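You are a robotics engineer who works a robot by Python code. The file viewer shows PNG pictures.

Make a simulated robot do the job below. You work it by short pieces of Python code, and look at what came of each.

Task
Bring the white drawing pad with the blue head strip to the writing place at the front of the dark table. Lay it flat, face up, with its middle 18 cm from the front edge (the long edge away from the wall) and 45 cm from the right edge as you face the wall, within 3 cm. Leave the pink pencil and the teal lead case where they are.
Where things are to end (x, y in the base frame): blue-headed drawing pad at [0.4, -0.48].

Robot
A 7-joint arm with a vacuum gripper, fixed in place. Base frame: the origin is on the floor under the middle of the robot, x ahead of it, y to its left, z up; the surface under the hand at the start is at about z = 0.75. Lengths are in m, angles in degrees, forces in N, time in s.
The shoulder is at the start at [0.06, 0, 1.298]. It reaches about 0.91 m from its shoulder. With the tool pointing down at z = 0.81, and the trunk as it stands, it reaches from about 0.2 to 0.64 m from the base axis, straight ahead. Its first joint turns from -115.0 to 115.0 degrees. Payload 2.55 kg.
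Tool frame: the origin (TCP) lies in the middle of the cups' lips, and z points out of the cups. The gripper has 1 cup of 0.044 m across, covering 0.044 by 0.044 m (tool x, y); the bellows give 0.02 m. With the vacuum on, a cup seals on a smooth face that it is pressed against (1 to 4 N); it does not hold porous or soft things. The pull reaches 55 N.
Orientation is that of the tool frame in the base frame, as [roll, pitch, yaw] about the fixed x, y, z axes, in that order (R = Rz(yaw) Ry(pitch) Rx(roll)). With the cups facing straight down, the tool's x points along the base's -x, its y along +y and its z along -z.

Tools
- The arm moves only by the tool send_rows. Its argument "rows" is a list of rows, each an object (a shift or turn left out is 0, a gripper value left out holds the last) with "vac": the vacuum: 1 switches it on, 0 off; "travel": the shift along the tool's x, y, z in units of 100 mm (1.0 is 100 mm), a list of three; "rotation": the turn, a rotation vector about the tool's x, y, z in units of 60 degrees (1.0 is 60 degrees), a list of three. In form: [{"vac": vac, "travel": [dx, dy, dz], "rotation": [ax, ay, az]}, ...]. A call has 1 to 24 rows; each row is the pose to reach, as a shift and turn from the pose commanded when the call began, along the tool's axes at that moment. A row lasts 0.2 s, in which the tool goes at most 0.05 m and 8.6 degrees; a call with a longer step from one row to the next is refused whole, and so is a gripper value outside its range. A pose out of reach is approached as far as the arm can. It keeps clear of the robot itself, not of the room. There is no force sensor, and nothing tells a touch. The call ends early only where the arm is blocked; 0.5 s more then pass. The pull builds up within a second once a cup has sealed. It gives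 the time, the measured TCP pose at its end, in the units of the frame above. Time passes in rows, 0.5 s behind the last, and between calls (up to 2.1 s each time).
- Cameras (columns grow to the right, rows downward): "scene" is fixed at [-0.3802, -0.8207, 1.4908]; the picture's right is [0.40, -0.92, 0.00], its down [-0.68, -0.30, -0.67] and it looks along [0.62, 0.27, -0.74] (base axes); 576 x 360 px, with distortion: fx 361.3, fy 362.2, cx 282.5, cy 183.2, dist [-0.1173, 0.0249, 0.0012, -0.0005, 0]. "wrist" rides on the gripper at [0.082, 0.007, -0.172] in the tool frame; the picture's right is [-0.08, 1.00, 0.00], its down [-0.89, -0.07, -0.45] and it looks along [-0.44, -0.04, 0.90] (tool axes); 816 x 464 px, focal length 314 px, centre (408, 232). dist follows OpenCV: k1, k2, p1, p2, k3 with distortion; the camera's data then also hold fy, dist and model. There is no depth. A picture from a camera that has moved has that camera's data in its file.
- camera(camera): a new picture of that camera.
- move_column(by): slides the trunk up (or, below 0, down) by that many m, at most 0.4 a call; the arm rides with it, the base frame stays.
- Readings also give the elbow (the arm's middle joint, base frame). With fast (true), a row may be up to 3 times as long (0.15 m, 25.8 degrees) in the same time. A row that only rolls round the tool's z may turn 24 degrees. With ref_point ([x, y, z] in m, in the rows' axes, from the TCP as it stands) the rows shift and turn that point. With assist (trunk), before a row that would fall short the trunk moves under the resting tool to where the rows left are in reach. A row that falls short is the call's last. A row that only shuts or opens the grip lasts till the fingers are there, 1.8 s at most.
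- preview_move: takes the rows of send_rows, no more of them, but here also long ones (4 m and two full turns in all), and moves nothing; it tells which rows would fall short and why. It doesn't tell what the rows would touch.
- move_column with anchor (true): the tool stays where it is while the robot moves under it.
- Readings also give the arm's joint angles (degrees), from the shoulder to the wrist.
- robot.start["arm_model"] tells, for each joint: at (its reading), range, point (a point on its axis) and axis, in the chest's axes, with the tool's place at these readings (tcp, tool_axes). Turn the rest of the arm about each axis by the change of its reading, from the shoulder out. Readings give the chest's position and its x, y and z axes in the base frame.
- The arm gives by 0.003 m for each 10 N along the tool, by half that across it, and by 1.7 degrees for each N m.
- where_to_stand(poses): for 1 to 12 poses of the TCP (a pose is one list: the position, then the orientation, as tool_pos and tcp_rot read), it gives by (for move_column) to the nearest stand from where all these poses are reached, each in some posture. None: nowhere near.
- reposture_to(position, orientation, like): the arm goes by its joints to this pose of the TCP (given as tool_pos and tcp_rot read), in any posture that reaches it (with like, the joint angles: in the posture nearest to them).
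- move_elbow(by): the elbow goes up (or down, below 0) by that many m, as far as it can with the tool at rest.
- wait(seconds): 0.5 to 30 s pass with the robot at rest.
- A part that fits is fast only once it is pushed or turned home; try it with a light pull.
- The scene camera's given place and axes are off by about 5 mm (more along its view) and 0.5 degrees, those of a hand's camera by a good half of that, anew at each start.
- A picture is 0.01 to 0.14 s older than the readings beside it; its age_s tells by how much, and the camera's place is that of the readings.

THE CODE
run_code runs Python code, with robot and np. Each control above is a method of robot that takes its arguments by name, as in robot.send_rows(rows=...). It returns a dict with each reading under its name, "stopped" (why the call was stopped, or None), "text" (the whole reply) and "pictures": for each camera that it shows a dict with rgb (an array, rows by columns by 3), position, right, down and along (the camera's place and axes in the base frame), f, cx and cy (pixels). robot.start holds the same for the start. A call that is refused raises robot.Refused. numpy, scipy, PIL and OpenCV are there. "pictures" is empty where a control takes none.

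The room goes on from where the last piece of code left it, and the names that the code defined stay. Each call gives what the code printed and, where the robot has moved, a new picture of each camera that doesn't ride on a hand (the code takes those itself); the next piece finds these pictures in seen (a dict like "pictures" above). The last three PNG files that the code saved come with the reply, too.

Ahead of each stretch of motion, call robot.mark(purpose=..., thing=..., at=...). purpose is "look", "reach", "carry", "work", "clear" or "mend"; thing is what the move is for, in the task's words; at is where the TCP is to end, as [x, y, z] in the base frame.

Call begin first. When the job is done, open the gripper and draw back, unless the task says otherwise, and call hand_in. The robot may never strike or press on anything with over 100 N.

Request:
begin()

```text
The code runs in /workdir/runs/start0.
time_s: 0.0
tool_pos: [0.2707, -0.467, 0.9408]
tcp_rot: [179.9, 0.0, 180.0]
joint angles: [65.7, 49.7, 16.4, 72.9, 0.0, 40.9, -65.7]
elbow: [0.1751, -0.2577, 1.4303]
trunk travel left (down, up): [-0.85, 0.14]
chest position: [0.0009, -0.0009, 1.2984]
chest axes: [[1.0, 0.0, -0.0002], [0.0, 1.0, 0.001], [0.0002, -0.001, 1.0]]
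at 0 s; pictures: scene
```

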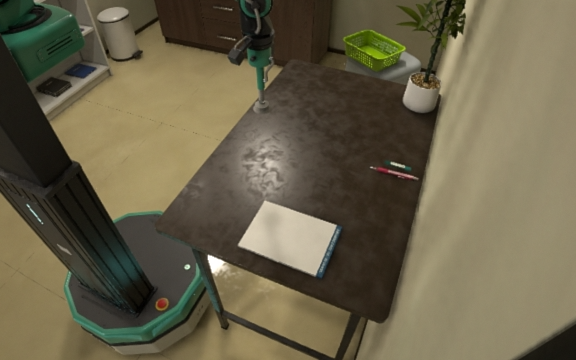

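```python
import numpy as np, cv2
from PIL import Image
print({k:v for k,v in robot.start.items() if k not in('pictures',)})
s=robot.camera(camera='scene'); w=robot.camera(camera='wrist')
S=s['pictures']['scene']; W=w['pictures']['wrist']
for P in (S,W): print({k:v for k,v in P.items() if k!='rgb'})
Image.fromarray(S['rgb']).resize((1728,1080),Image.BICUBIC).save('s0.png')
Image.fromarray(W['rgb']).resize((1632,928),Image.BICUBIC).save('w0.png')
```

```text
{'stopped': None, 'text': 'time_s: 0.0\ntool_pos: [0.2707, -0.467, 0.9408]\ntcp_rot: [179.9, 0.0, 180.0]\njoint angles: [65.7, 49.7, 16.4, 72.9, 0.0, 40.9, -65.7]\nelbow: [0.1751, -0.2577, 1.4303]\ntrunk travel left (down, up): [-0.85, 0.14]\nchest position: [0.0009, -0.0009, 1.2984]\nchest axes: [[1.0, 0.0, -0.0002], [0.0, 1.0, 0.001], [0.0002, -0.001, 1.0]]', 'time_s': 0.0, 'tool_pos': [0.2707, -0.467, 0.9408], 'tcp_rot': [179.9, 0.0, 180.0], 'joint angles': [65.7, 49.7, 16.4, 72.9, 0.0, 40.9, -65.7], 'elbow': [0.1751, -0.2577, 1.4303], 'trunk travel left (down, up)': [-0.85, 0.14], 'chest position': [0.0009, -0.0009, 1.2984], 'chest axes': [[1.0, 0.0, -0.0002], [0.0, 1.0, 0.001], [0.0002, -0.001, 1.0]], 'arm_model': {'at': [65.72, 49.67, 16.45, 72.95, 0.0, 40.94, -65.72], 'range': [[-112.0, 112.0], [-18.0, 155.0], [-26.0, 95.0], [2.0, 147.0], [-164.0, 164.0], [-115.0, 55.0], [-172.0, 172.0]], 'point': [[0.0598, 0.0011, -0.0998], [0.0598, 0.0012, 0.0002], [0.1089, -0.1077, 0.1019], [0.1739, -0.2516, 0.1329], [0.2122, -0.3367, 0.0799], [0.2702, -0.4653, -0.0824], [0.2702, -0.4654, -0.1524]], 'axis': [[0.0002, -0.001, -1.0], [0.9115, 0.4112, -0.0002], [0.9115, 0.4112, -0.0002], [0.9115, 0.4112, -0.0002], [0.2696, -0.598, -0.7548], [0.9115, 0.4113, -0.0003], [0.0002, -0.001, -1.0]], 'slides': [False, False, False, False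, False, False, False], 'tcp': [0.2703, -0.4656, -0.3554], 'tool_axes': [[-1.0, -0.0001, -0.0002], [-0.0001, 1.0, -0.001], [0.0002, -0.001, -1.0]]}}
{'position': array([-0.3802, -0.8207,  1.4908]), 'right': array([ 0.4007, -0.9162,  0.    ]), 'down': array([-0.6789, -0.2969, -0.6715]), 'along': array([ 0.6152,  0.2691, -0.741 ]), 'f': 361.3, 'cx': 282.5, 'cy': 183.2, 'fy': 362.2, 'dist': array([-0.1173,  0.0249,  0.0012, -0.0005,  0.    ]), 'model': 'radial', 'age_s': 0.065}
{'position': array([ 0.1911, -0.461 ,  1.112 ]), 'right': array([7.870e-02, 9.969e-01, 7.000e-04]), 'down': array([ 0.8918, -0.0708,  0.4468]), 'along': array([ 0.4455, -0.0346, -0.8946]), 'f': 313.7, 'cx': 408.0, 'cy': 232.0, 'age_s': 0.045}
at 0 s; pictures: s0.png, w0.png
```

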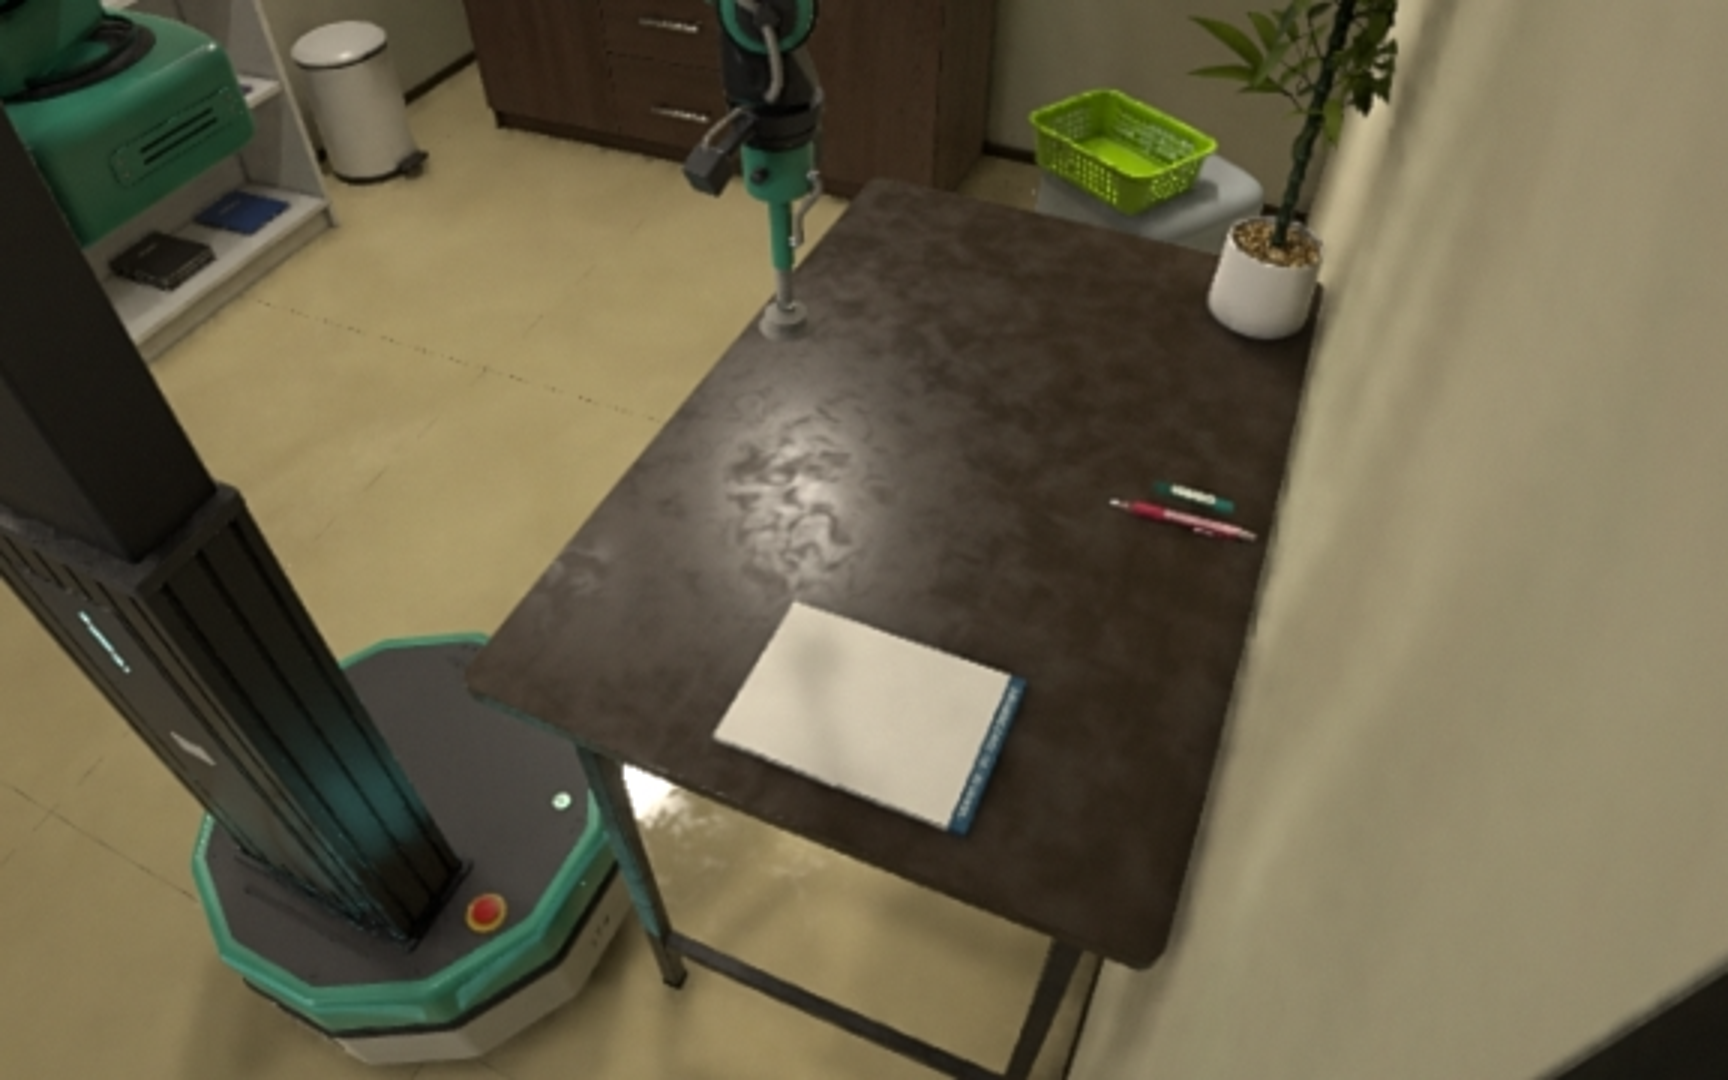

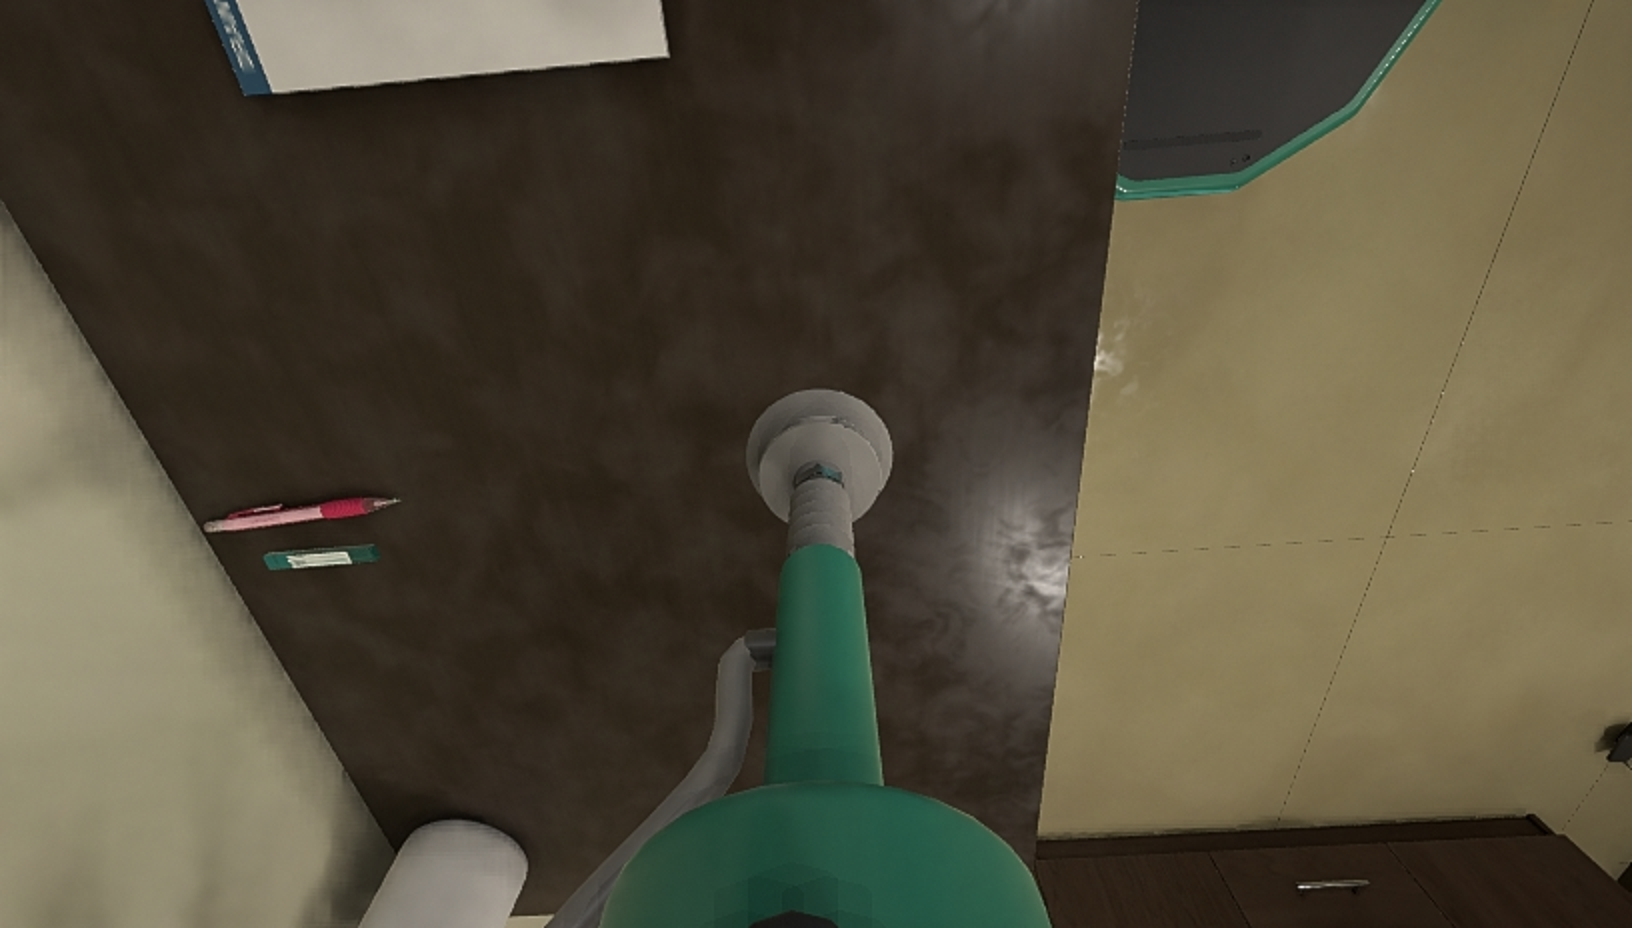

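```python
def ray(P,uv):
    u,v=uv
    K=np.array([[P['f'],0,P['cx']],[0,P.get('fy',P['f']),P['cy']],[0,0,1]])
    d=np.array(P.get('dist',np.zeros(5)),float)
    n=cv2.undistortPointsIter(np.array([[[u,v]]],float),K,d,None,None,(3,50,1e-9))[0,0]
    r=n[0]*np.array(P['right'])+n[1]*np.array(P['down'])+np.array(P['along'])
    return r/np.linalg.norm(r)
def hit(P,uv,z):
    r=ray(P,uv);p=np.array(P['position']);return p+r*(z-p[2])/r[2]
def tri(obs):
    A=np.zeros((3,3));b=np.zeros(3)
    for P,uv in obs:
        r=ray(P,uv);M=np.eye(3)-np.outer(r,r);A+=M;b+=M@np.array(P['position'])
    x=np.linalg.solve(A,b)
    return x,[np.linalg.norm(np.cross(x-np.array(P['position']),ray(P,uv))) for P,uv in obs]
np.set_printoptions(precision=4,suppress=True)
s3=lambda u,v:((u+.5)/3-.5,(v+.5)/3-.5)
w2=lambda u,v:((u+.5)/2-.5,(v+.5)/2-.5)
for n,a,b in [('padA',s3(796,602),w2(669,56)),('padB',s3(1027,681),w2(244,95)),('tip',s3(1110,502),w2(401,500)),('pend',s3(1257,538),w2(204,527))]:
    print(n,tri([(S,a),(W,b)]))
for z in (0.75,0.76):
  print(z,[hit(S,s3(*p),z) for p in [(796,602),(1027,681),(965,835),(713,736)]])
print('table',[hit(S,s3(*p),.75) for p in [(465,682),(875,177),(1160,970),(1322,285),(620,480),(800,820)]])
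print('wfront',[hit(W,w2(*p),.75) for p in [(1137,5),(1093,370),(1038,830)]])
print('wback',[hit(W,w2(*p),.75) for p in [(3,205),(200,523),(390,840)]])
Image.fromarray(S['rgb'][185:295,225:355]).resize((1300,1100),Image.BICUBIC).save('s0c.png')
Image.fromarray(W['rgb'][0:80,80:360]).resize((1680,480),Image.BICUBIC).save('w0c.png')
```

```text
padA (array([ 0.1489, -0.5325,  0.76  ]), [np.float64(0.006328427648664764), np.float64(0.006328427648664745)])
padB (array([ 0.1487, -0.7438,  0.7572]), [np.float64(0.006664317307064886), np.float64(0.006664317307064999)])
tip (array([ 0.3815, -0.7561,  0.753 ]), [np.float64(0.007385800543303546), np.float64(0.007385800543303469)])
pend (array([ 0.3913, -0.8971,  0.7535]), [np.float64(0.007302881290950617), np.float64(0.007302881290950811)])
0.75 [array([ 0.1601, -0.5336,  0.75  ]), array([ 0.1603, -0.7471,  0.75  ]), array([ 0.0066, -0.747 ,  0.75  ]), array([ 0.0079, -0.5323,  0.75  ])]
0.76 [array([ 0.1528, -0.5375,  0.76  ]), array([ 0.153 , -0.7481,  0.76  ]), array([ 0.0014, -0.748 ,  0.76  ]), array([ 0.0027, -0.5362,  0.76  ])]
table [array([-0.0312, -0.3151,  0.75  ]), array([ 0.8808, -0.3089,  0.75  ]), array([-0.0384, -0.9083,  0.75  ]), array([ 0.8736, -0.9101,  0.75  ]), array([ 0.2305, -0.3077,  0.75  ]), array([-0.0314, -0.6281,  0.75  ])]
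wfront [array([ 0.1415, -0.305 ,  0.75  ]), array([ 0.3213, -0.3046,  0.75  ]), array([ 0.7579, -0.3034,  0.75  ])]
wback [array([ 0.1826, -0.8959,  0.75  ]), array([ 0.3825, -0.8939,  0.75  ]), array([ 0.725 , -0.8962,  0.75  ])]
at 0 s; pictures: s0c.png, w0c.png
```

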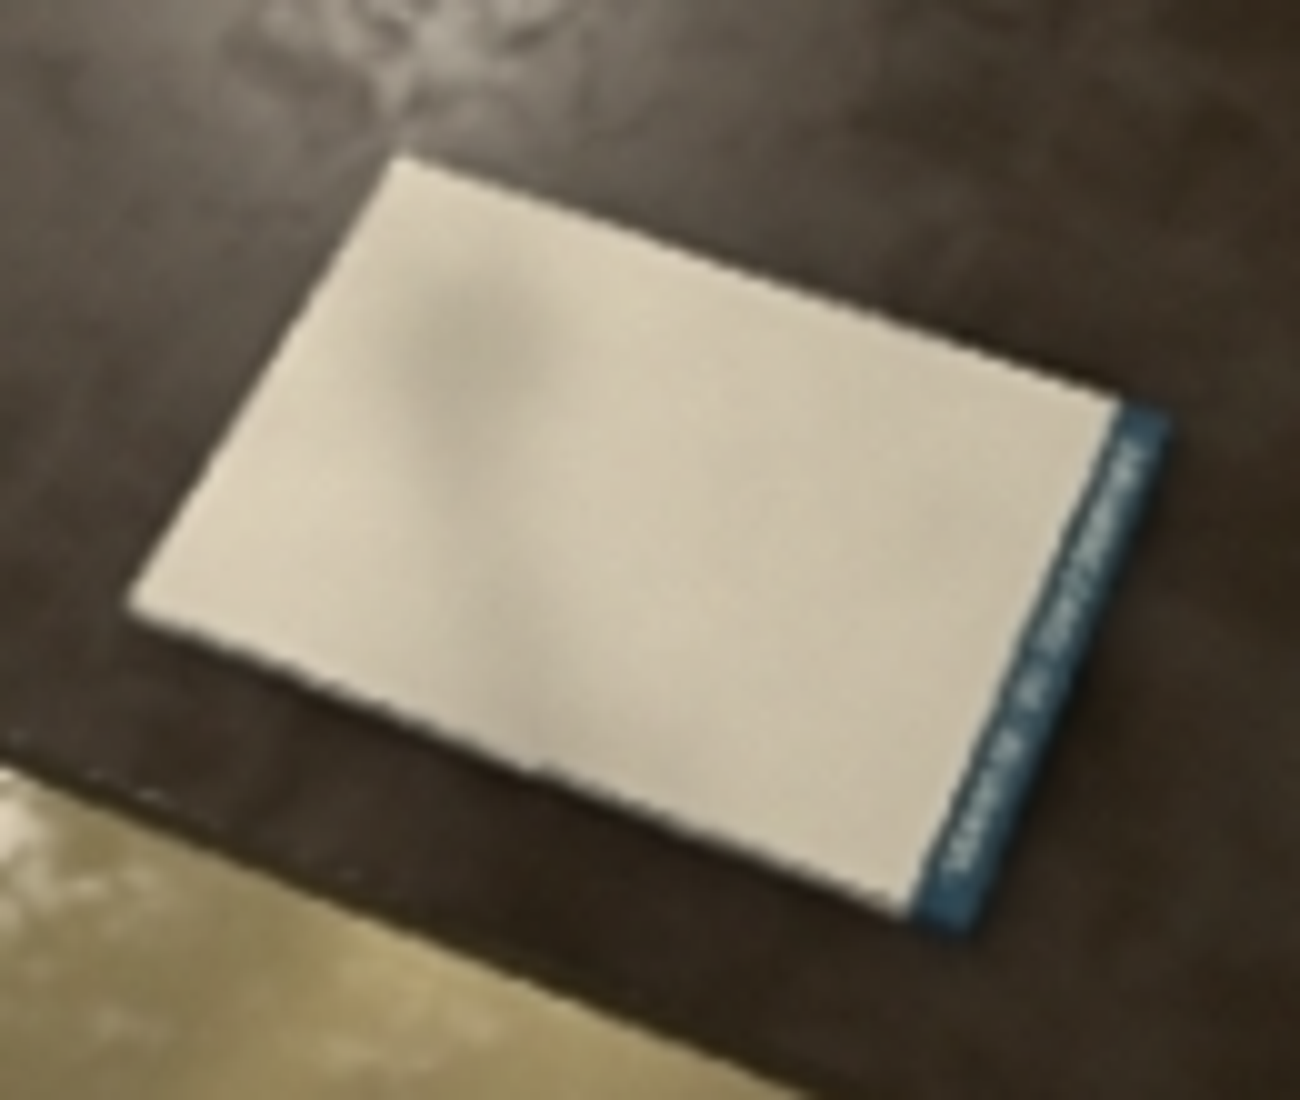

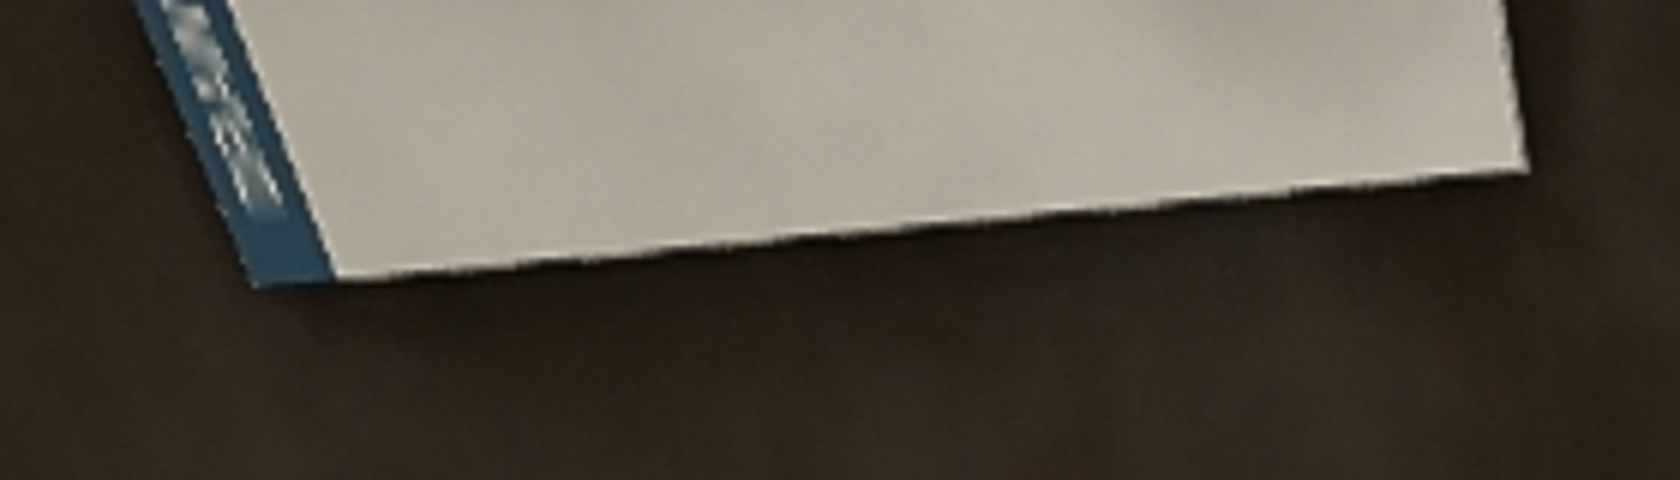

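```python
for z in (0.75,0.755,0.76): print(z,[hit(W,w2(*p),z) for p in [(669,56),(244,95),(661,2),(206,2)]])
def proj(P,X):
    d=np.array(X)-np.array(P['position']);c=np.array([d@P['right'],d@P['down'],d@P['along']])
    K=np.array([[P['f'],0,P['cx']],[0,P.get('fy',P['f']),P['cy']],[0,0,1]])
    return cv2.projectPoints(c[None],np.zeros(3),np.zeros(3),K,np.array(P.get('dist',np.zeros(5)),float))[0][0,0]
print('tcp in scene',proj(S,[0.2707,-0.467,0.9408])*3+1,'in wrist',proj(W,[0.2707,-0.467,0.9408])*2+.5)
poses=[[0.07,-0.638,0.745,180,0,180],[0.07,-0.638,0.85,180,0,180],[0.4,-0.48,0.745,180,0,180],[0.4,-0.48,0.9,180,0,180]]
print(robot.where_to_stand(poses=poses))
from scipy.spatial.transform import Rotation as Rot
R0=Rot.from_euler('xyz',[180,0,180],degrees=True)
p0=np.array(robot.start['tool_pos'])
rows=[{'travel':list(R0.inv().apply(np.array(p[:3])-p0)*10)} for p in [poses[1],poses[0],poses[1],poses[3],poses[2]]]
print(robot.preview_move(rows=rows)['text'])
```

```text
0.75 [array([ 0.1442, -0.529 ,  0.75  ]), array([ 0.1437, -0.7431,  0.75  ]), array([ 0.1227, -0.5289,  0.75  ]), array([ 0.1058, -0.7425,  0.75  ])]
0.755 [array([ 0.1448, -0.5281,  0.755 ]), array([ 0.1444, -0.7392,  0.755 ]), array([ 0.1236, -0.5279,  0.755 ]), array([ 0.107 , -0.7387,  0.755 ])]
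0.76 [array([ 0.1455, -0.5272,  0.76  ]), array([ 0.1451, -0.7353,  0.76  ]), array([ 0.1246, -0.527 ,  0.76  ]), array([ 0.1082, -0.7348,  0.76  ])]
tcp in scene [772.9908 338.1718] in wrist [817.0425 447.6206]
{'stopped': None, 'text': 'by: None', 'by': None, 'pictures': {}}
would fall short: row 1, 2, 3, 4, 5 (row 1: joint 6 at its end (1 is at the shoulder); short by 0.067 m and 0.0 degrees; the last pose is in reach with the trunk moved by -0.05 m; with assist the robot looks for a place from which the rows are in reach)
at 0 s; pictures: scene
```

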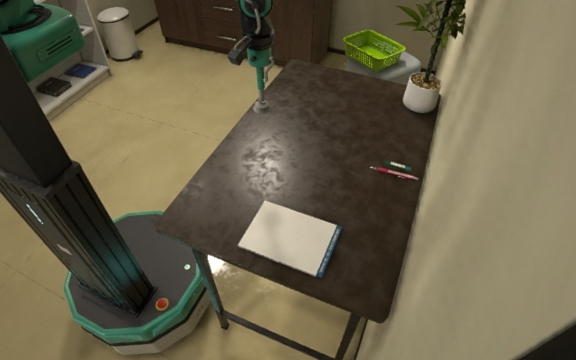

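```python
for p in poses+[[0.07,-0.638,0.78,180,0,180],[0.07,-0.62,0.745,180,0,180],[0.07,-0.60,0.745,180,0,180],[0.07,-0.58,0.745,180,0,180],[0.07,-0.56,0.745,180,0,180]]:
    print(p,robot.where_to_stand(poses=[p])['text'])
AM=robot.start['arm_model']
def fk(q):
    T=np.eye(4);pts=[]
    for i in range(7):
        a=np.array(AM['axis'][i]);a/=np.linalg.norm(a);p=np.array(AM['point'][i])
        pts.append(T[:3,:3]@p+T[:3,3])
        R=Rot.from_rotvec(a*np.radians(q[i]-AM['at'][i])).as_matrix()
        M=np.eye(4);M[:3,:3]=R;M[:3,3]=p-R@p;T=T@M
    return T[:3,:3]@np.array(AM['tcp'])+T[:3,3],T[:3,:3]@np.array(AM['tool_axes']).T,pts
from scipy.optimize import minimize
rng=np.array(AM['range'])
# max radial reach w/ tool down (with lean) by height relative to chest
for lean in (0,5,10,15):
  out=[]
  for dz in (-0.6,-0.55,-0.5,-0.45,-0.4,-0.35,-0.3,-0.25,-0.2):
    def qq(x): return [90,x[0],x[1],x[2],0,x[3],0]
    zt=np.array([0,-np.sin(np.radians(lean)),-np.cos(np.radians(lean))])
    cons=[{'type':'eq','fun':lambda x:(fk(qq(x))[0][2]-dz)*100},{'type':'eq','fun':lambda x:(fk(qq(x))[1][1,2]-zt[1])*100}]
    r=minimize(lambda x:fk(qq(x))[0][1]*100,[49.7,16.4,72.9,40.9],bounds=[rng[1],rng[2],rng[3],rng[5]],constraints=cons,method='SLSQP')
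    print(lean,dz,r.success,np.round(fk(qq(r.x))[0],3),np.round(r.x,1))
```

```text
[0.07, -0.638, 0.745, 180, 0, 180] by: None
[0.07, -0.638, 0.85, 180, 0, 180] by: None
[0.4, -0.48, 0.745, 180, 0, 180] by: -0.2
[0.4, -0.48, 0.9, 180, 0, 180] by: 0.0
[0.07, -0.638, 0.78, 180, 0, 180] by: None
[0.07, -0.62, 0.745, 180, 0, 180] by: None
[0.07, -0.6, 0.745, 180, 0, 180] by: None
[0.07, -0.58, 0.745, 180, 0, 180] by: -0.2
[0.07, -0.56, 0.745, 180, 0, 180] by: -0.2
0 -0.6 True [ 0.06  -0.544 -0.6  ] [121.  -12.9  19.3  52.6]
0 -0.55 True [ 0.06  -0.571 -0.55 ] [113.2 -12.9  24.7  55. ]
0 -0.5 True [ 0.06  -0.587 -0.5  ] [103.7 -12.9  34.2  55. ]
0 -0.45 True [ 0.06  -0.595 -0.45 ] [ 94.6 -12.9  43.3  55. ]
0 -0.4 True [ 0.06  -0.595 -0.4  ] [ 85.6 -12.9  52.3  55. ]
0 -0.35 True [ 0.06  -0.587 -0.35 ] [ 76.4 -12.9  61.5  55. ]
0 -0.3 True [ 0.06  -0.571 -0.3  ] [ 66.9 -12.9  71.   55. ]
0 -0.25 True [ 0.06  -0.544 -0.25 ] [ 56.7 -12.9  81.2  55. ]
0 -0.2 True [ 0.06  -0.503 -0.2  ] [ 45.  -12.9  92.9  55. ]
5 -0.6 True [ 0.06  -0.568 -0.6  ] [121.1 -12.9  19.3  47.5]
5 -0.55 True [ 0.06  -0.595 -0.55 ] [116.  -12.9  19.3  52.6]
5 -0.5 True [ 0.06  -0.616 -0.5  ] [108.6 -12.9  24.3  55. ]
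5 -0.45 True [ 0.06  -0.628 -0.45 ] [ 99.3 -12.9  33.6  55. ]
5 -0.4 True [ 0.06  -0.632 -0.4  ] [ 90.3 -12.9  42.7  55. ]
5 -0.35 True [ 0.06  -0.628 -0.35 ] [ 81.2 -12.9  51.7  55. ]
5 -0.3 True [ 0.06  -0.616 -0.3  ] [ 71.9 -12.9  61.   55. ]
5 -0.25 True [ 0.06  -0.595 -0.25 ] [ 62.1 -12.9  70.8  55. ]
5 -0.2 True [ 0.06  -0.562 -0.2  ] [ 51.3 -12.9  81.6  55. ]
10 -0.6 True [ 0.06  -0.589 -0.6  ] [121.5 -12.9  19.3  42.2]
10 -0.55 True [ 0.06  -0.617 -0.55 ] [116.3 -12.9  19.3  47.3]
10 -0.5 True [ 0.06  -0.639 -0.5  ] [111.4 -12.9  19.3  52.2]
10 -0.45 True [ 0.06  -0.656 -0.45 ] [104.7 -12.9  23.3  55. ]
10 -0.4 True [ 0.06  -0.664 -0.4  ] [ 95.5 -12.9  32.4  55. ]
10 -0.35 True [ 0.06  -0.665 -0.35 ] [ 86.5 -12.9  41.4  55. ]
10 -0.3 True [ 0.06  -0.658 -0.3  ] [ 77.4 -12.9  50.6  55. ]
10 -0.25 True [ 0.06  -0.642 -0.25 ] [ 67.9 -12.9  60.   55. ]
10 -0.2 True [ 0.06  -0.617 -0.2  ] [ 57.7 -12.9  70.2  55. ]
15 -0.6 True [ 0.06  -0.609 -0.6  ] [122.  -12.9  19.3  36.6]
15 -0.55 True [ 0.06  -0.637 -0.55 ] [116.9 -12.9  19.3  41.8]
15 -0.5 True [ 0.06 -0.66 -0.5 ] [111.9 -12.9  19.3  46.7]
15 -0.45 True [ 0.06  -0.678 -0.45 ] [107.1 -12.9  19.3  51.5]
15 -0.4 True [ 0.06  -0.691 -0.4  ] [101.3 -12.9  21.6  55. ]
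15 -0.35 True [ 0.06  -0.697 -0.35 ] [ 92.2 -12.9  30.7  55. ]
15 -0.3 True [ 0.06  -0.694 -0.3  ] [ 83.2 -12.8  39.7  55. ]
15 -0.25 True [ 0.06  -0.684 -0.25 ] [ 74.  -12.9  48.9  55. ]
15 -0.2 True [ 0.06  -0.665 -0.2  ] [ 64.3 -12.9  58.6  55. ]
at 0 s; pictures: scene
```

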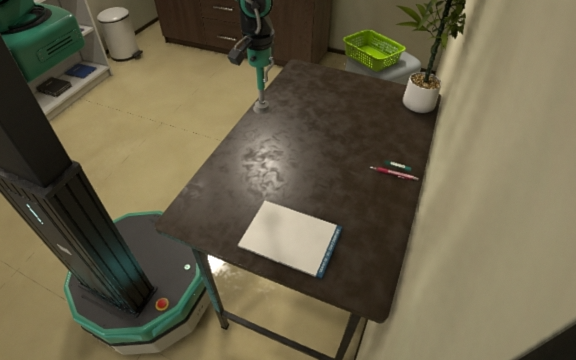

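```python
cur=dict(robot.start)
def mkrows(pts,vac=None,base=None):
    b=cur if base is None else base
    p=np.array(b['tool_pos']);R=R0
    rows=[]
    for x in pts:
        r={'travel':[float(t) for t in R.inv().apply(np.array(x)-p)*10]}
        if vac is not None:r['vac']=vac
        rows.append(r)
    return rows
def line(a,b,n):
    t=np.arange(1,n+1)/n;s=(1-np.cos(np.pi*t))/2
    return [np.array(a)+(np.array(b)-np.array(a))*k for k in s]
goal=[0.071,-0.588,0.895]
rows=mkrows(line(cur['tool_pos'],goal,9),vac=0)
pv=robot.preview_move(rows=rows)['text'];print(pv)
if 'would fall short' not in pv:
    robot.mark(purpose='reach',thing='blue-headed drawing pad',at=[0.071,-0.588,0.75])
    cur=robot.send_rows(rows=rows);print(cur['text'])
    W1=robot.camera(camera='wrist')['pictures']['wrist']
    Image.fromarray(W1['rgb']).resize((1632,928),Image.BICUBIC).save('w1.png')
```

```text
every row is in reach
time_s: 3.0
tool_pos: [0.0717, -0.5863, 0.8943]
tcp_rot: [179.9, 0.0, 180.0]
joint angles: [88.8, 74.1, 6.9, 46.1, 0.0, 53.0, -88.8]
elbow: [0.0679, -0.3127, 1.3291]
joints allow a turn about the tool's z of: [260.0, -80.0]
trunk travel left (down, up): [-0.85, 0.14]
chest position: [-0.0009, -0.0005, 1.2977]
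chest axes: [[1.0, 0.0, 0.0007], [0.0, 1.0, 0.0014], [-0.0007, -0.0014, 1.0]]
at 3 s; pictures: scene, w1.png
```

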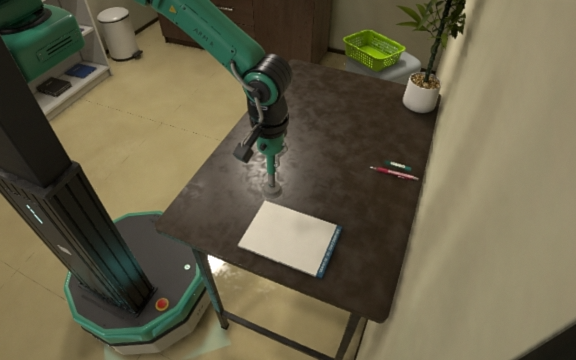

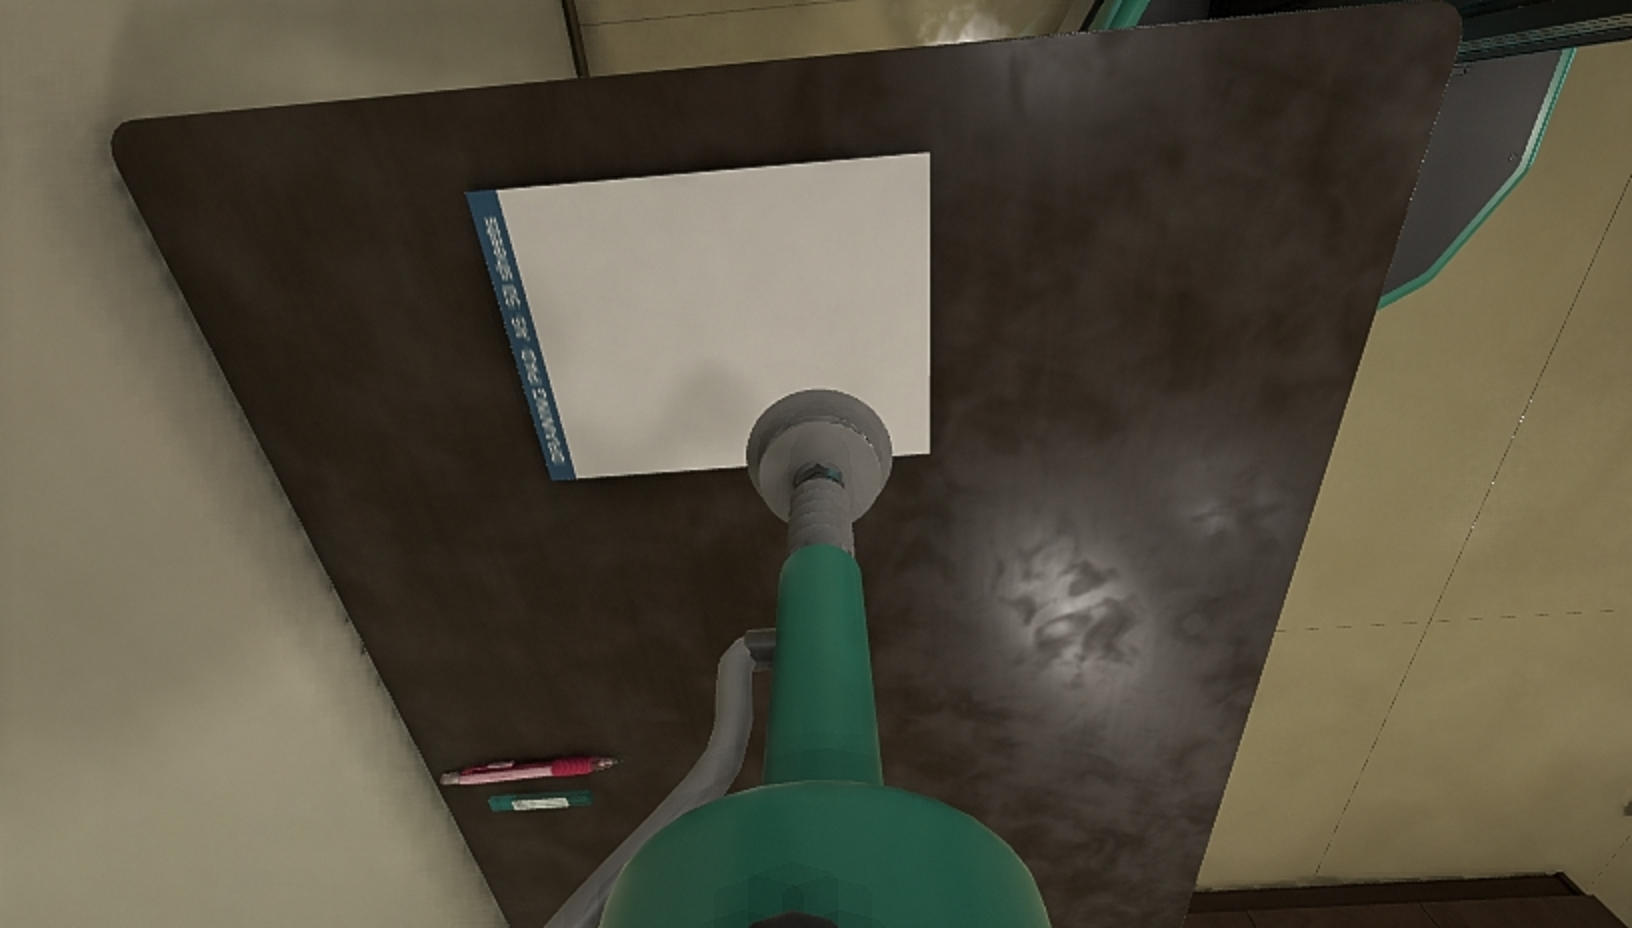

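```python
for n,a,b in [('padA',w2(930,453),w2(669,56)),('padB',w2(552,480),w2(244,95)),('strip',w2(576,478),w2(272,93)),('tip',w2(619,762),w2(401,500)),('pend',w2(441,779),w2(204,527))]:
    print(n,tri([(W1,a),(W,b)]))
for z in (0.75,0.755,0.76):
    c=np.array([hit(W1,w2(*p),z) for p in [(930,453),(552,480),(465,192),(930,152)]])
    print(z,c,c.mean(0),[round(np.linalg.norm(c[i]-c[(i+1)%4]),4) for i in range(4)])
for z in (0.745,0.75):
    print('right',[hit(W1,w2(*p),z) for p in [(140,120),(580,77),(1400,3)]])
    print('front',[hit(W1,w2(*p),z) for p in [(1457,60),(1377,310),(1277,630),(1197,888)]])
    print('back',[hit(W1,w2(*p),z) for p in [(120,175),(367,650),(505,922)]])
```

```text
padA (array([ 0.1441, -0.5286,  0.7506]), [np.float64(0.00037887846669009025), np.float64(0.00037887846668999196)])
padB (array([ 0.1438, -0.7418,  0.751 ]), [np.float64(0.00033809215030057213), np.float64(0.0003380921503004577)])
strip (array([ 0.144 , -0.7283,  0.7502]), [np.float64(0.00025548303528723714), np.float64(0.0002554830352872537)])
tip (array([ 0.3769, -0.754 ,  0.7495]), [np.float64(0.0014248086848601272), np.float64(0.00142480868486009)])
pend (array([ 0.3854, -0.8918,  0.7503]), [np.float64(0.0003955534544361566), np.float64(0.00039555345443644506)])
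0.75 [[ 0.1442 -0.5282  0.75  ]
 [ 0.1441 -0.742   0.75  ]
 [-0.0064 -0.7421  0.75  ]
 [-0.0061 -0.5285  0.75  ]] [ 0.0689 -0.6352  0.75  ] [np.float64(0.2138), np.float64(0.1505), np.float64(0.2136), np.float64(0.1503)]
0.755 [[ 0.1417 -0.529   0.755 ]
 [ 0.1417 -0.7395  0.755 ]
 [-0.0065 -0.7395  0.755 ]
 [-0.0062 -0.5293  0.755 ]] [ 0.0677 -0.6343  0.755 ] [np.float64(0.2104), np.float64(0.1482), np.float64(0.2102), np.float64(0.1479)]
0.76 [[ 0.1393 -0.5298  0.76  ]
 [ 0.1392 -0.7369  0.76  ]
 [-0.0066 -0.7369  0.76  ]
 [-0.0063 -0.5301  0.76  ]] [ 0.0664 -0.6334  0.76  ] [np.float64(0.2071), np.float64(0.1458), np.float64(0.2068), np.float64(0.1455)]
right [array([-0.0467, -0.8795,  0.745 ]), array([-0.0474, -0.6797,  0.745 ]), array([-0.0465, -0.332 ,  0.745 ])]
front [array([-0.0238, -0.3007,  0.745 ]), array([ 0.084 , -0.3009,  0.745 ]), array([ 0.294 , -0.2997,  0.745 ]), array([ 0.5804, -0.2976,  0.745 ])]
back [array([-0.026 , -0.9012,  0.745 ]), array([ 0.2627, -0.9016,  0.745 ]), array([ 0.5817, -0.9051,  0.745 ])]
right [array([-0.0461, -0.8748,  0.75  ]), array([-0.0468, -0.6781,  0.75  ]), array([-0.0459, -0.3359,  0.75  ])]
front [array([-0.0236, -0.305 ,  0.75  ]), array([ 0.0825, -0.3052,  0.75  ]), array([ 0.2892, -0.3041,  0.75  ]), array([ 0.5712, -0.302 ,  0.75  ])]
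back [array([-0.0258, -0.8961,  0.75  ]), array([ 0.2584, -0.8966,  0.75  ]), array([ 0.5725, -0.9   ,  0.75  ])]
at 3 s; pictures: none, as the robot has not moved
```

```python
G=[0.069,-0.589,0.745]
robot.mark(purpose='reach',thing='blue-headed drawing pad',at=G)
cur=robot.move_column(by=-0.11);print(cur['text'])
pts=line(cur['tool_pos'],G,5)
rows=mkrows(pts+[G,G],vac=0)
for r in rows[3:]: r['vac']=1
pv=robot.preview_move(rows=rows)['text'];print(pv)
if 'would fall short' not in pv and cur['stopped'] is None:
    cur=robot.send_rows(rows=rows);print(cur['text'])
W2=robot.camera(camera='wrist')['pictures']['wrist']
Image.fromarray(W2['rgb']).resize((1632,928),Image.BICUBIC).save('w2.png')
```

```text
time_s: 5.1
tool_pos: [0.0711, -0.5874, 0.7849]
tcp_rot: [180.0, 0.0, 180.0]
joint angles: [88.9, 74.0, 7.7, 45.1, 0.0, 53.1, -88.9]
elbow: [0.066, -0.31, 1.2191]
trunk travel left (down, up): [-0.74, 0.25]
chest position: [-0.001, -0.0021, 1.1908]
chest axes: [[1.0, 0.0, 0.0007], [0.0, 1.0, 0.0014], [-0.0007, -0.0014, 1.0]]
every row is in reach
time_s: 6.6
tool_pos: [0.0704, -0.5877, 0.7535]
tcp_rot: [180.0, 0.1, 180.0]
joint angles: [89.1, 82.9, 5.1, 37.8, 0.0, 54.5, -89.1]
elbow: [0.0647, -0.3139, 1.1795]
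joints allow a turn about the tool's z of: [260.0, -80.0]
trunk travel left (down, up): [-0.74, 0.25]
chest position: [-0.0017, 0.0047, 1.1902]
chest axes: [[1.0, 0.0001, 0.0011], [-0.0001, 1.0, -0.0042], [-0.0011, 0.0042, 1.0]]
at 7 s; pictures: scene, w2.png
```

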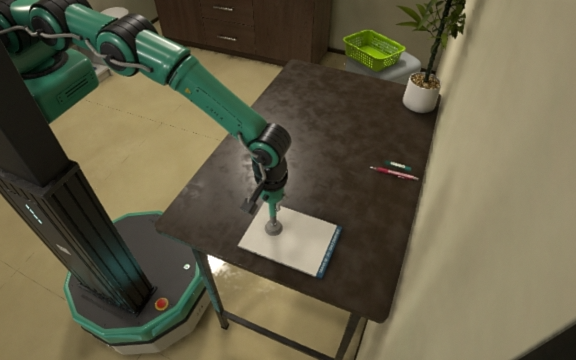

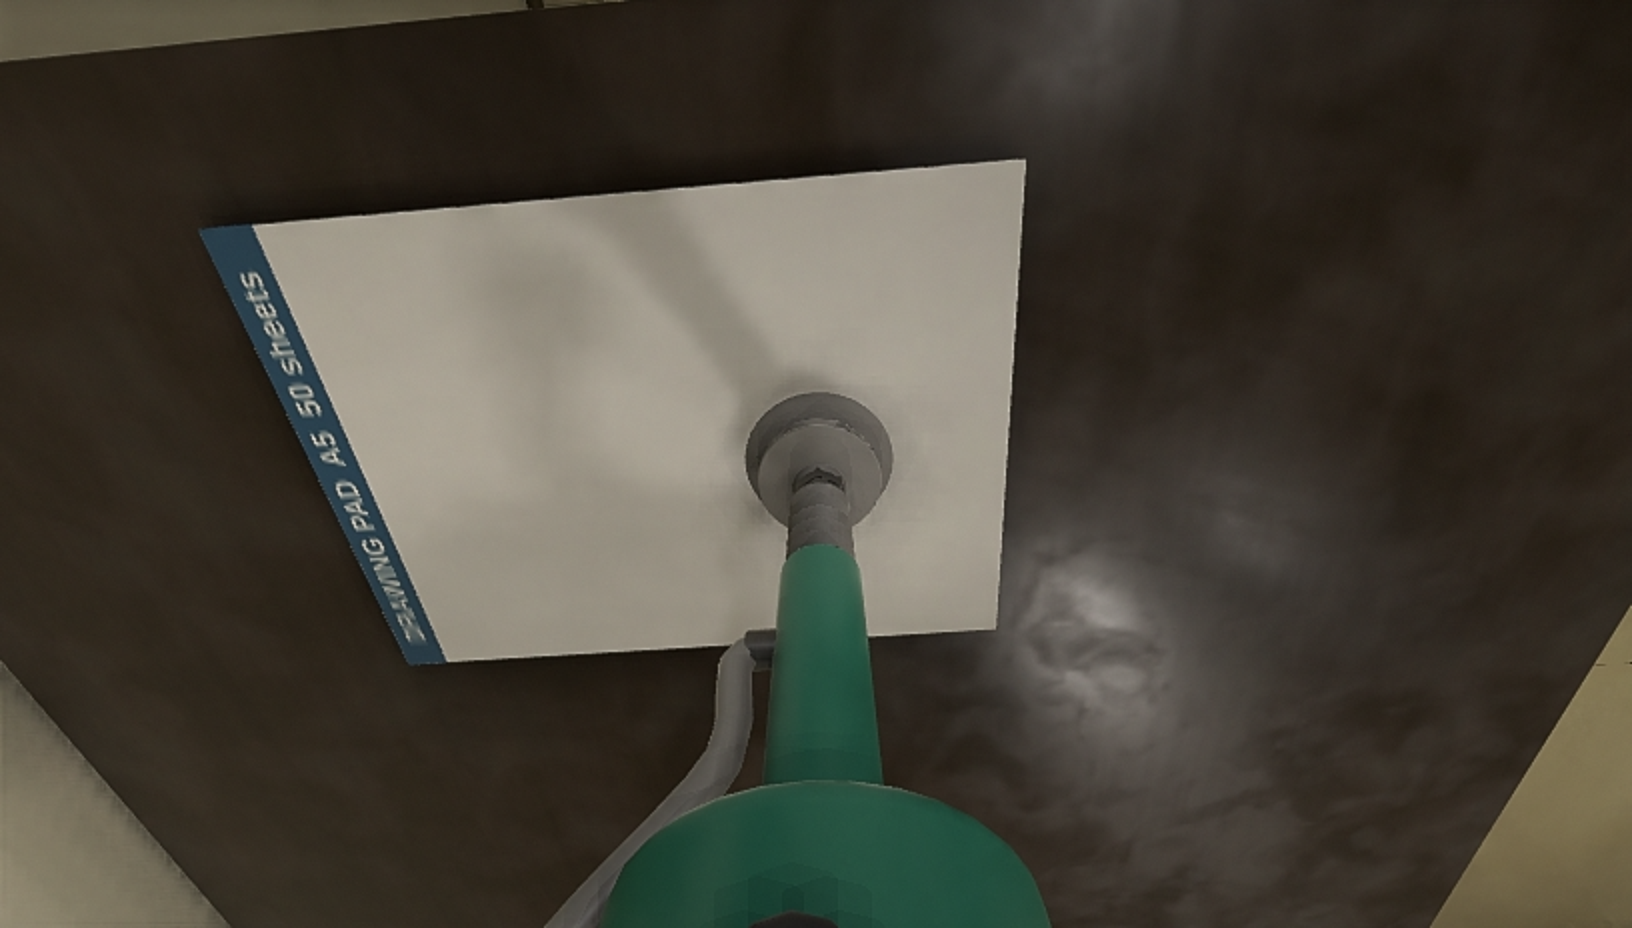

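```python
print(cur['stopped'],[k for k in cur])
c=robot.camera(camera='wrist');print(c['text'])
W2=c['pictures']['wrist'];print({k:v for k,v in W2.items() if k!='rgb'})
for z in (0.75,0.755,0.76):
    cc=np.array([hit(W2,w2(*p),z) for p in [(996,629),(409,664),(199,230),(1026,158)]])
    print(z,cc,cc.mean(0),[round(np.linalg.norm(cc[i]-cc[(i+1)%4]),4) for i in range(4)])
a=np.hstack([W1['rgb'][180:300,350:470],W2['rgb'][180:300,350:470]])
Image.fromarray(a).resize((1680,840),Image.BICUBIC).save('cup.png')
```

```text
None ['stopped', 'text', 'time_s', 'tool_pos', 'tcp_rot', 'joint angles', 'elbow', "joints allow a turn about the tool's z of", 'trunk travel left (down, up)', 'chest position', 'chest axes', 'pictures']
taken
{'position': array([-0.0114, -0.5799,  0.9254]), 'right': array([0.0781, 0.9969, 0.0017]), 'down': array([ 0.8918, -0.0706,  0.4469]), 'along': array([ 0.4457, -0.0334, -0.8945]), 'f': 313.7, 'cx': 408.0, 'cy': 232.0, 'age_s': 0.034}
0.75 [[ 0.1471 -0.5272  0.75  ]
 [ 0.1466 -0.7436  0.75  ]
 [-0.0055 -0.7429  0.75  ]
 [-0.0057 -0.5272  0.75  ]] [ 0.0706 -0.6353  0.75  ] [np.float64(0.2164), np.float64(0.1521), np.float64(0.2157), np.float64(0.1528)]
0.755 [[ 0.1426 -0.5287  0.755 ]
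 [ 0.142  -0.739   0.755 ]
 [-0.0057 -0.7383  0.755 ]
 [-0.0059 -0.5287  0.755 ]] [ 0.0683 -0.6337  0.755 ] [np.float64(0.2102), np.float64(0.1478), np.float64(0.2095), np.float64(0.1484)]
0.76 [[ 0.138  -0.5302  0.76  ]
 [ 0.1375 -0.7343  0.76  ]
 [-0.0059 -0.7336  0.76  ]
 [-0.006  -0.5302  0.76  ]] [ 0.0659 -0.6321  0.76  ] [np.float64(0.2041), np.float64(0.1434), np.float64(0.2034), np.float64(0.1441)]
at 7 s; pictures: cup.png
```

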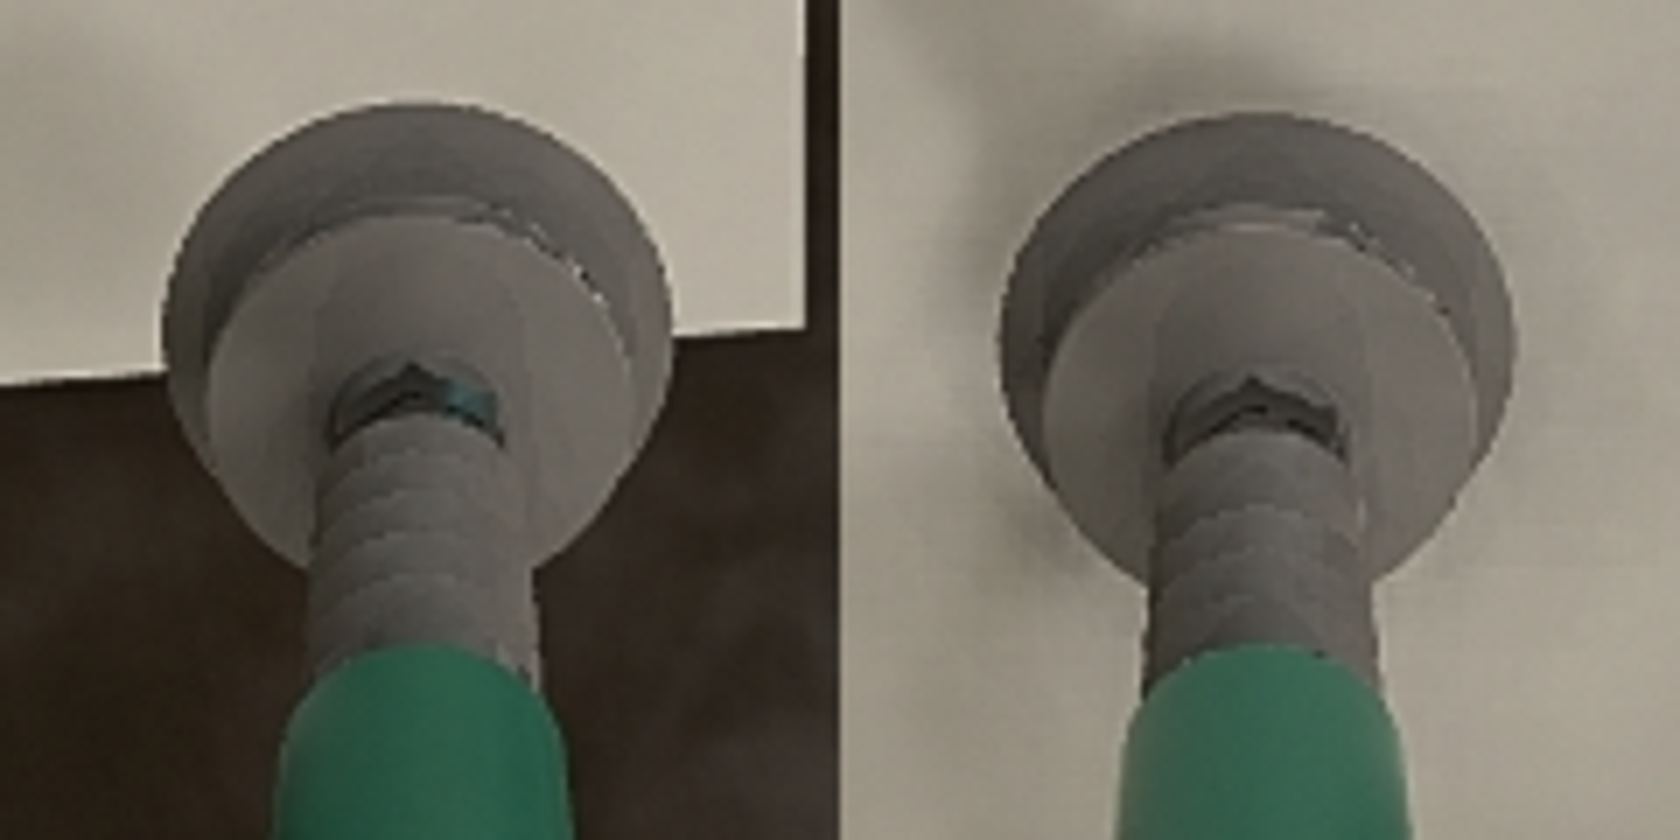

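```python
cmd=np.array(G)
L=np.array([0.075,-0.584,0.795])
rows=mkrows(line(cmd,L,5),vac=1,base={'tool_pos':cmd})
pv=robot.preview_move(rows=rows)['text'];print(pv)
if 'would fall short' not in pv:
    robot.mark(purpose='carry',thing='blue-headed drawing pad',at=[0.402,-0.434,0.755])
    cur=robot.send_rows(rows=rows);print(cur['text'])
    W3=robot.camera(camera='wrist')['pictures']['wrist']
    Image.fromarray(W3['rgb']).resize((1632,928),Image.BICUBIC).save('w3.png')
    S3=robot.camera(camera='scene')['pictures']['scene']
    Image.fromarray(S3['rgb'][150:310,200:380]).resize((1260,1120),Image.BICUBIC).save('s3.png')
```

```text
every row is in reach
time_s: 8.8
tool_pos: [0.0743, -0.5839, 0.7945]
tcp_rot: [180.0, 0.1, 180.0]
joint angles: [88.6, 73.2, 7.8, 45.3, 0.1, 53.8, -88.6]
elbow: [0.0675, -0.309, 1.2242]
joints allow a turn about the tool's z of: [260.0, -80.0]
trunk travel left (down, up): [-0.74, 0.25]
chest position: [-0.0023, 0.0038, 1.1908]
chest axes: [[1.0, 0.0, 0.0012], [0.0, 1.0, -0.0025], [-0.0012, 0.0025, 1.0]]
at 9 s; pictures: scene, w3.png, s3.png
```

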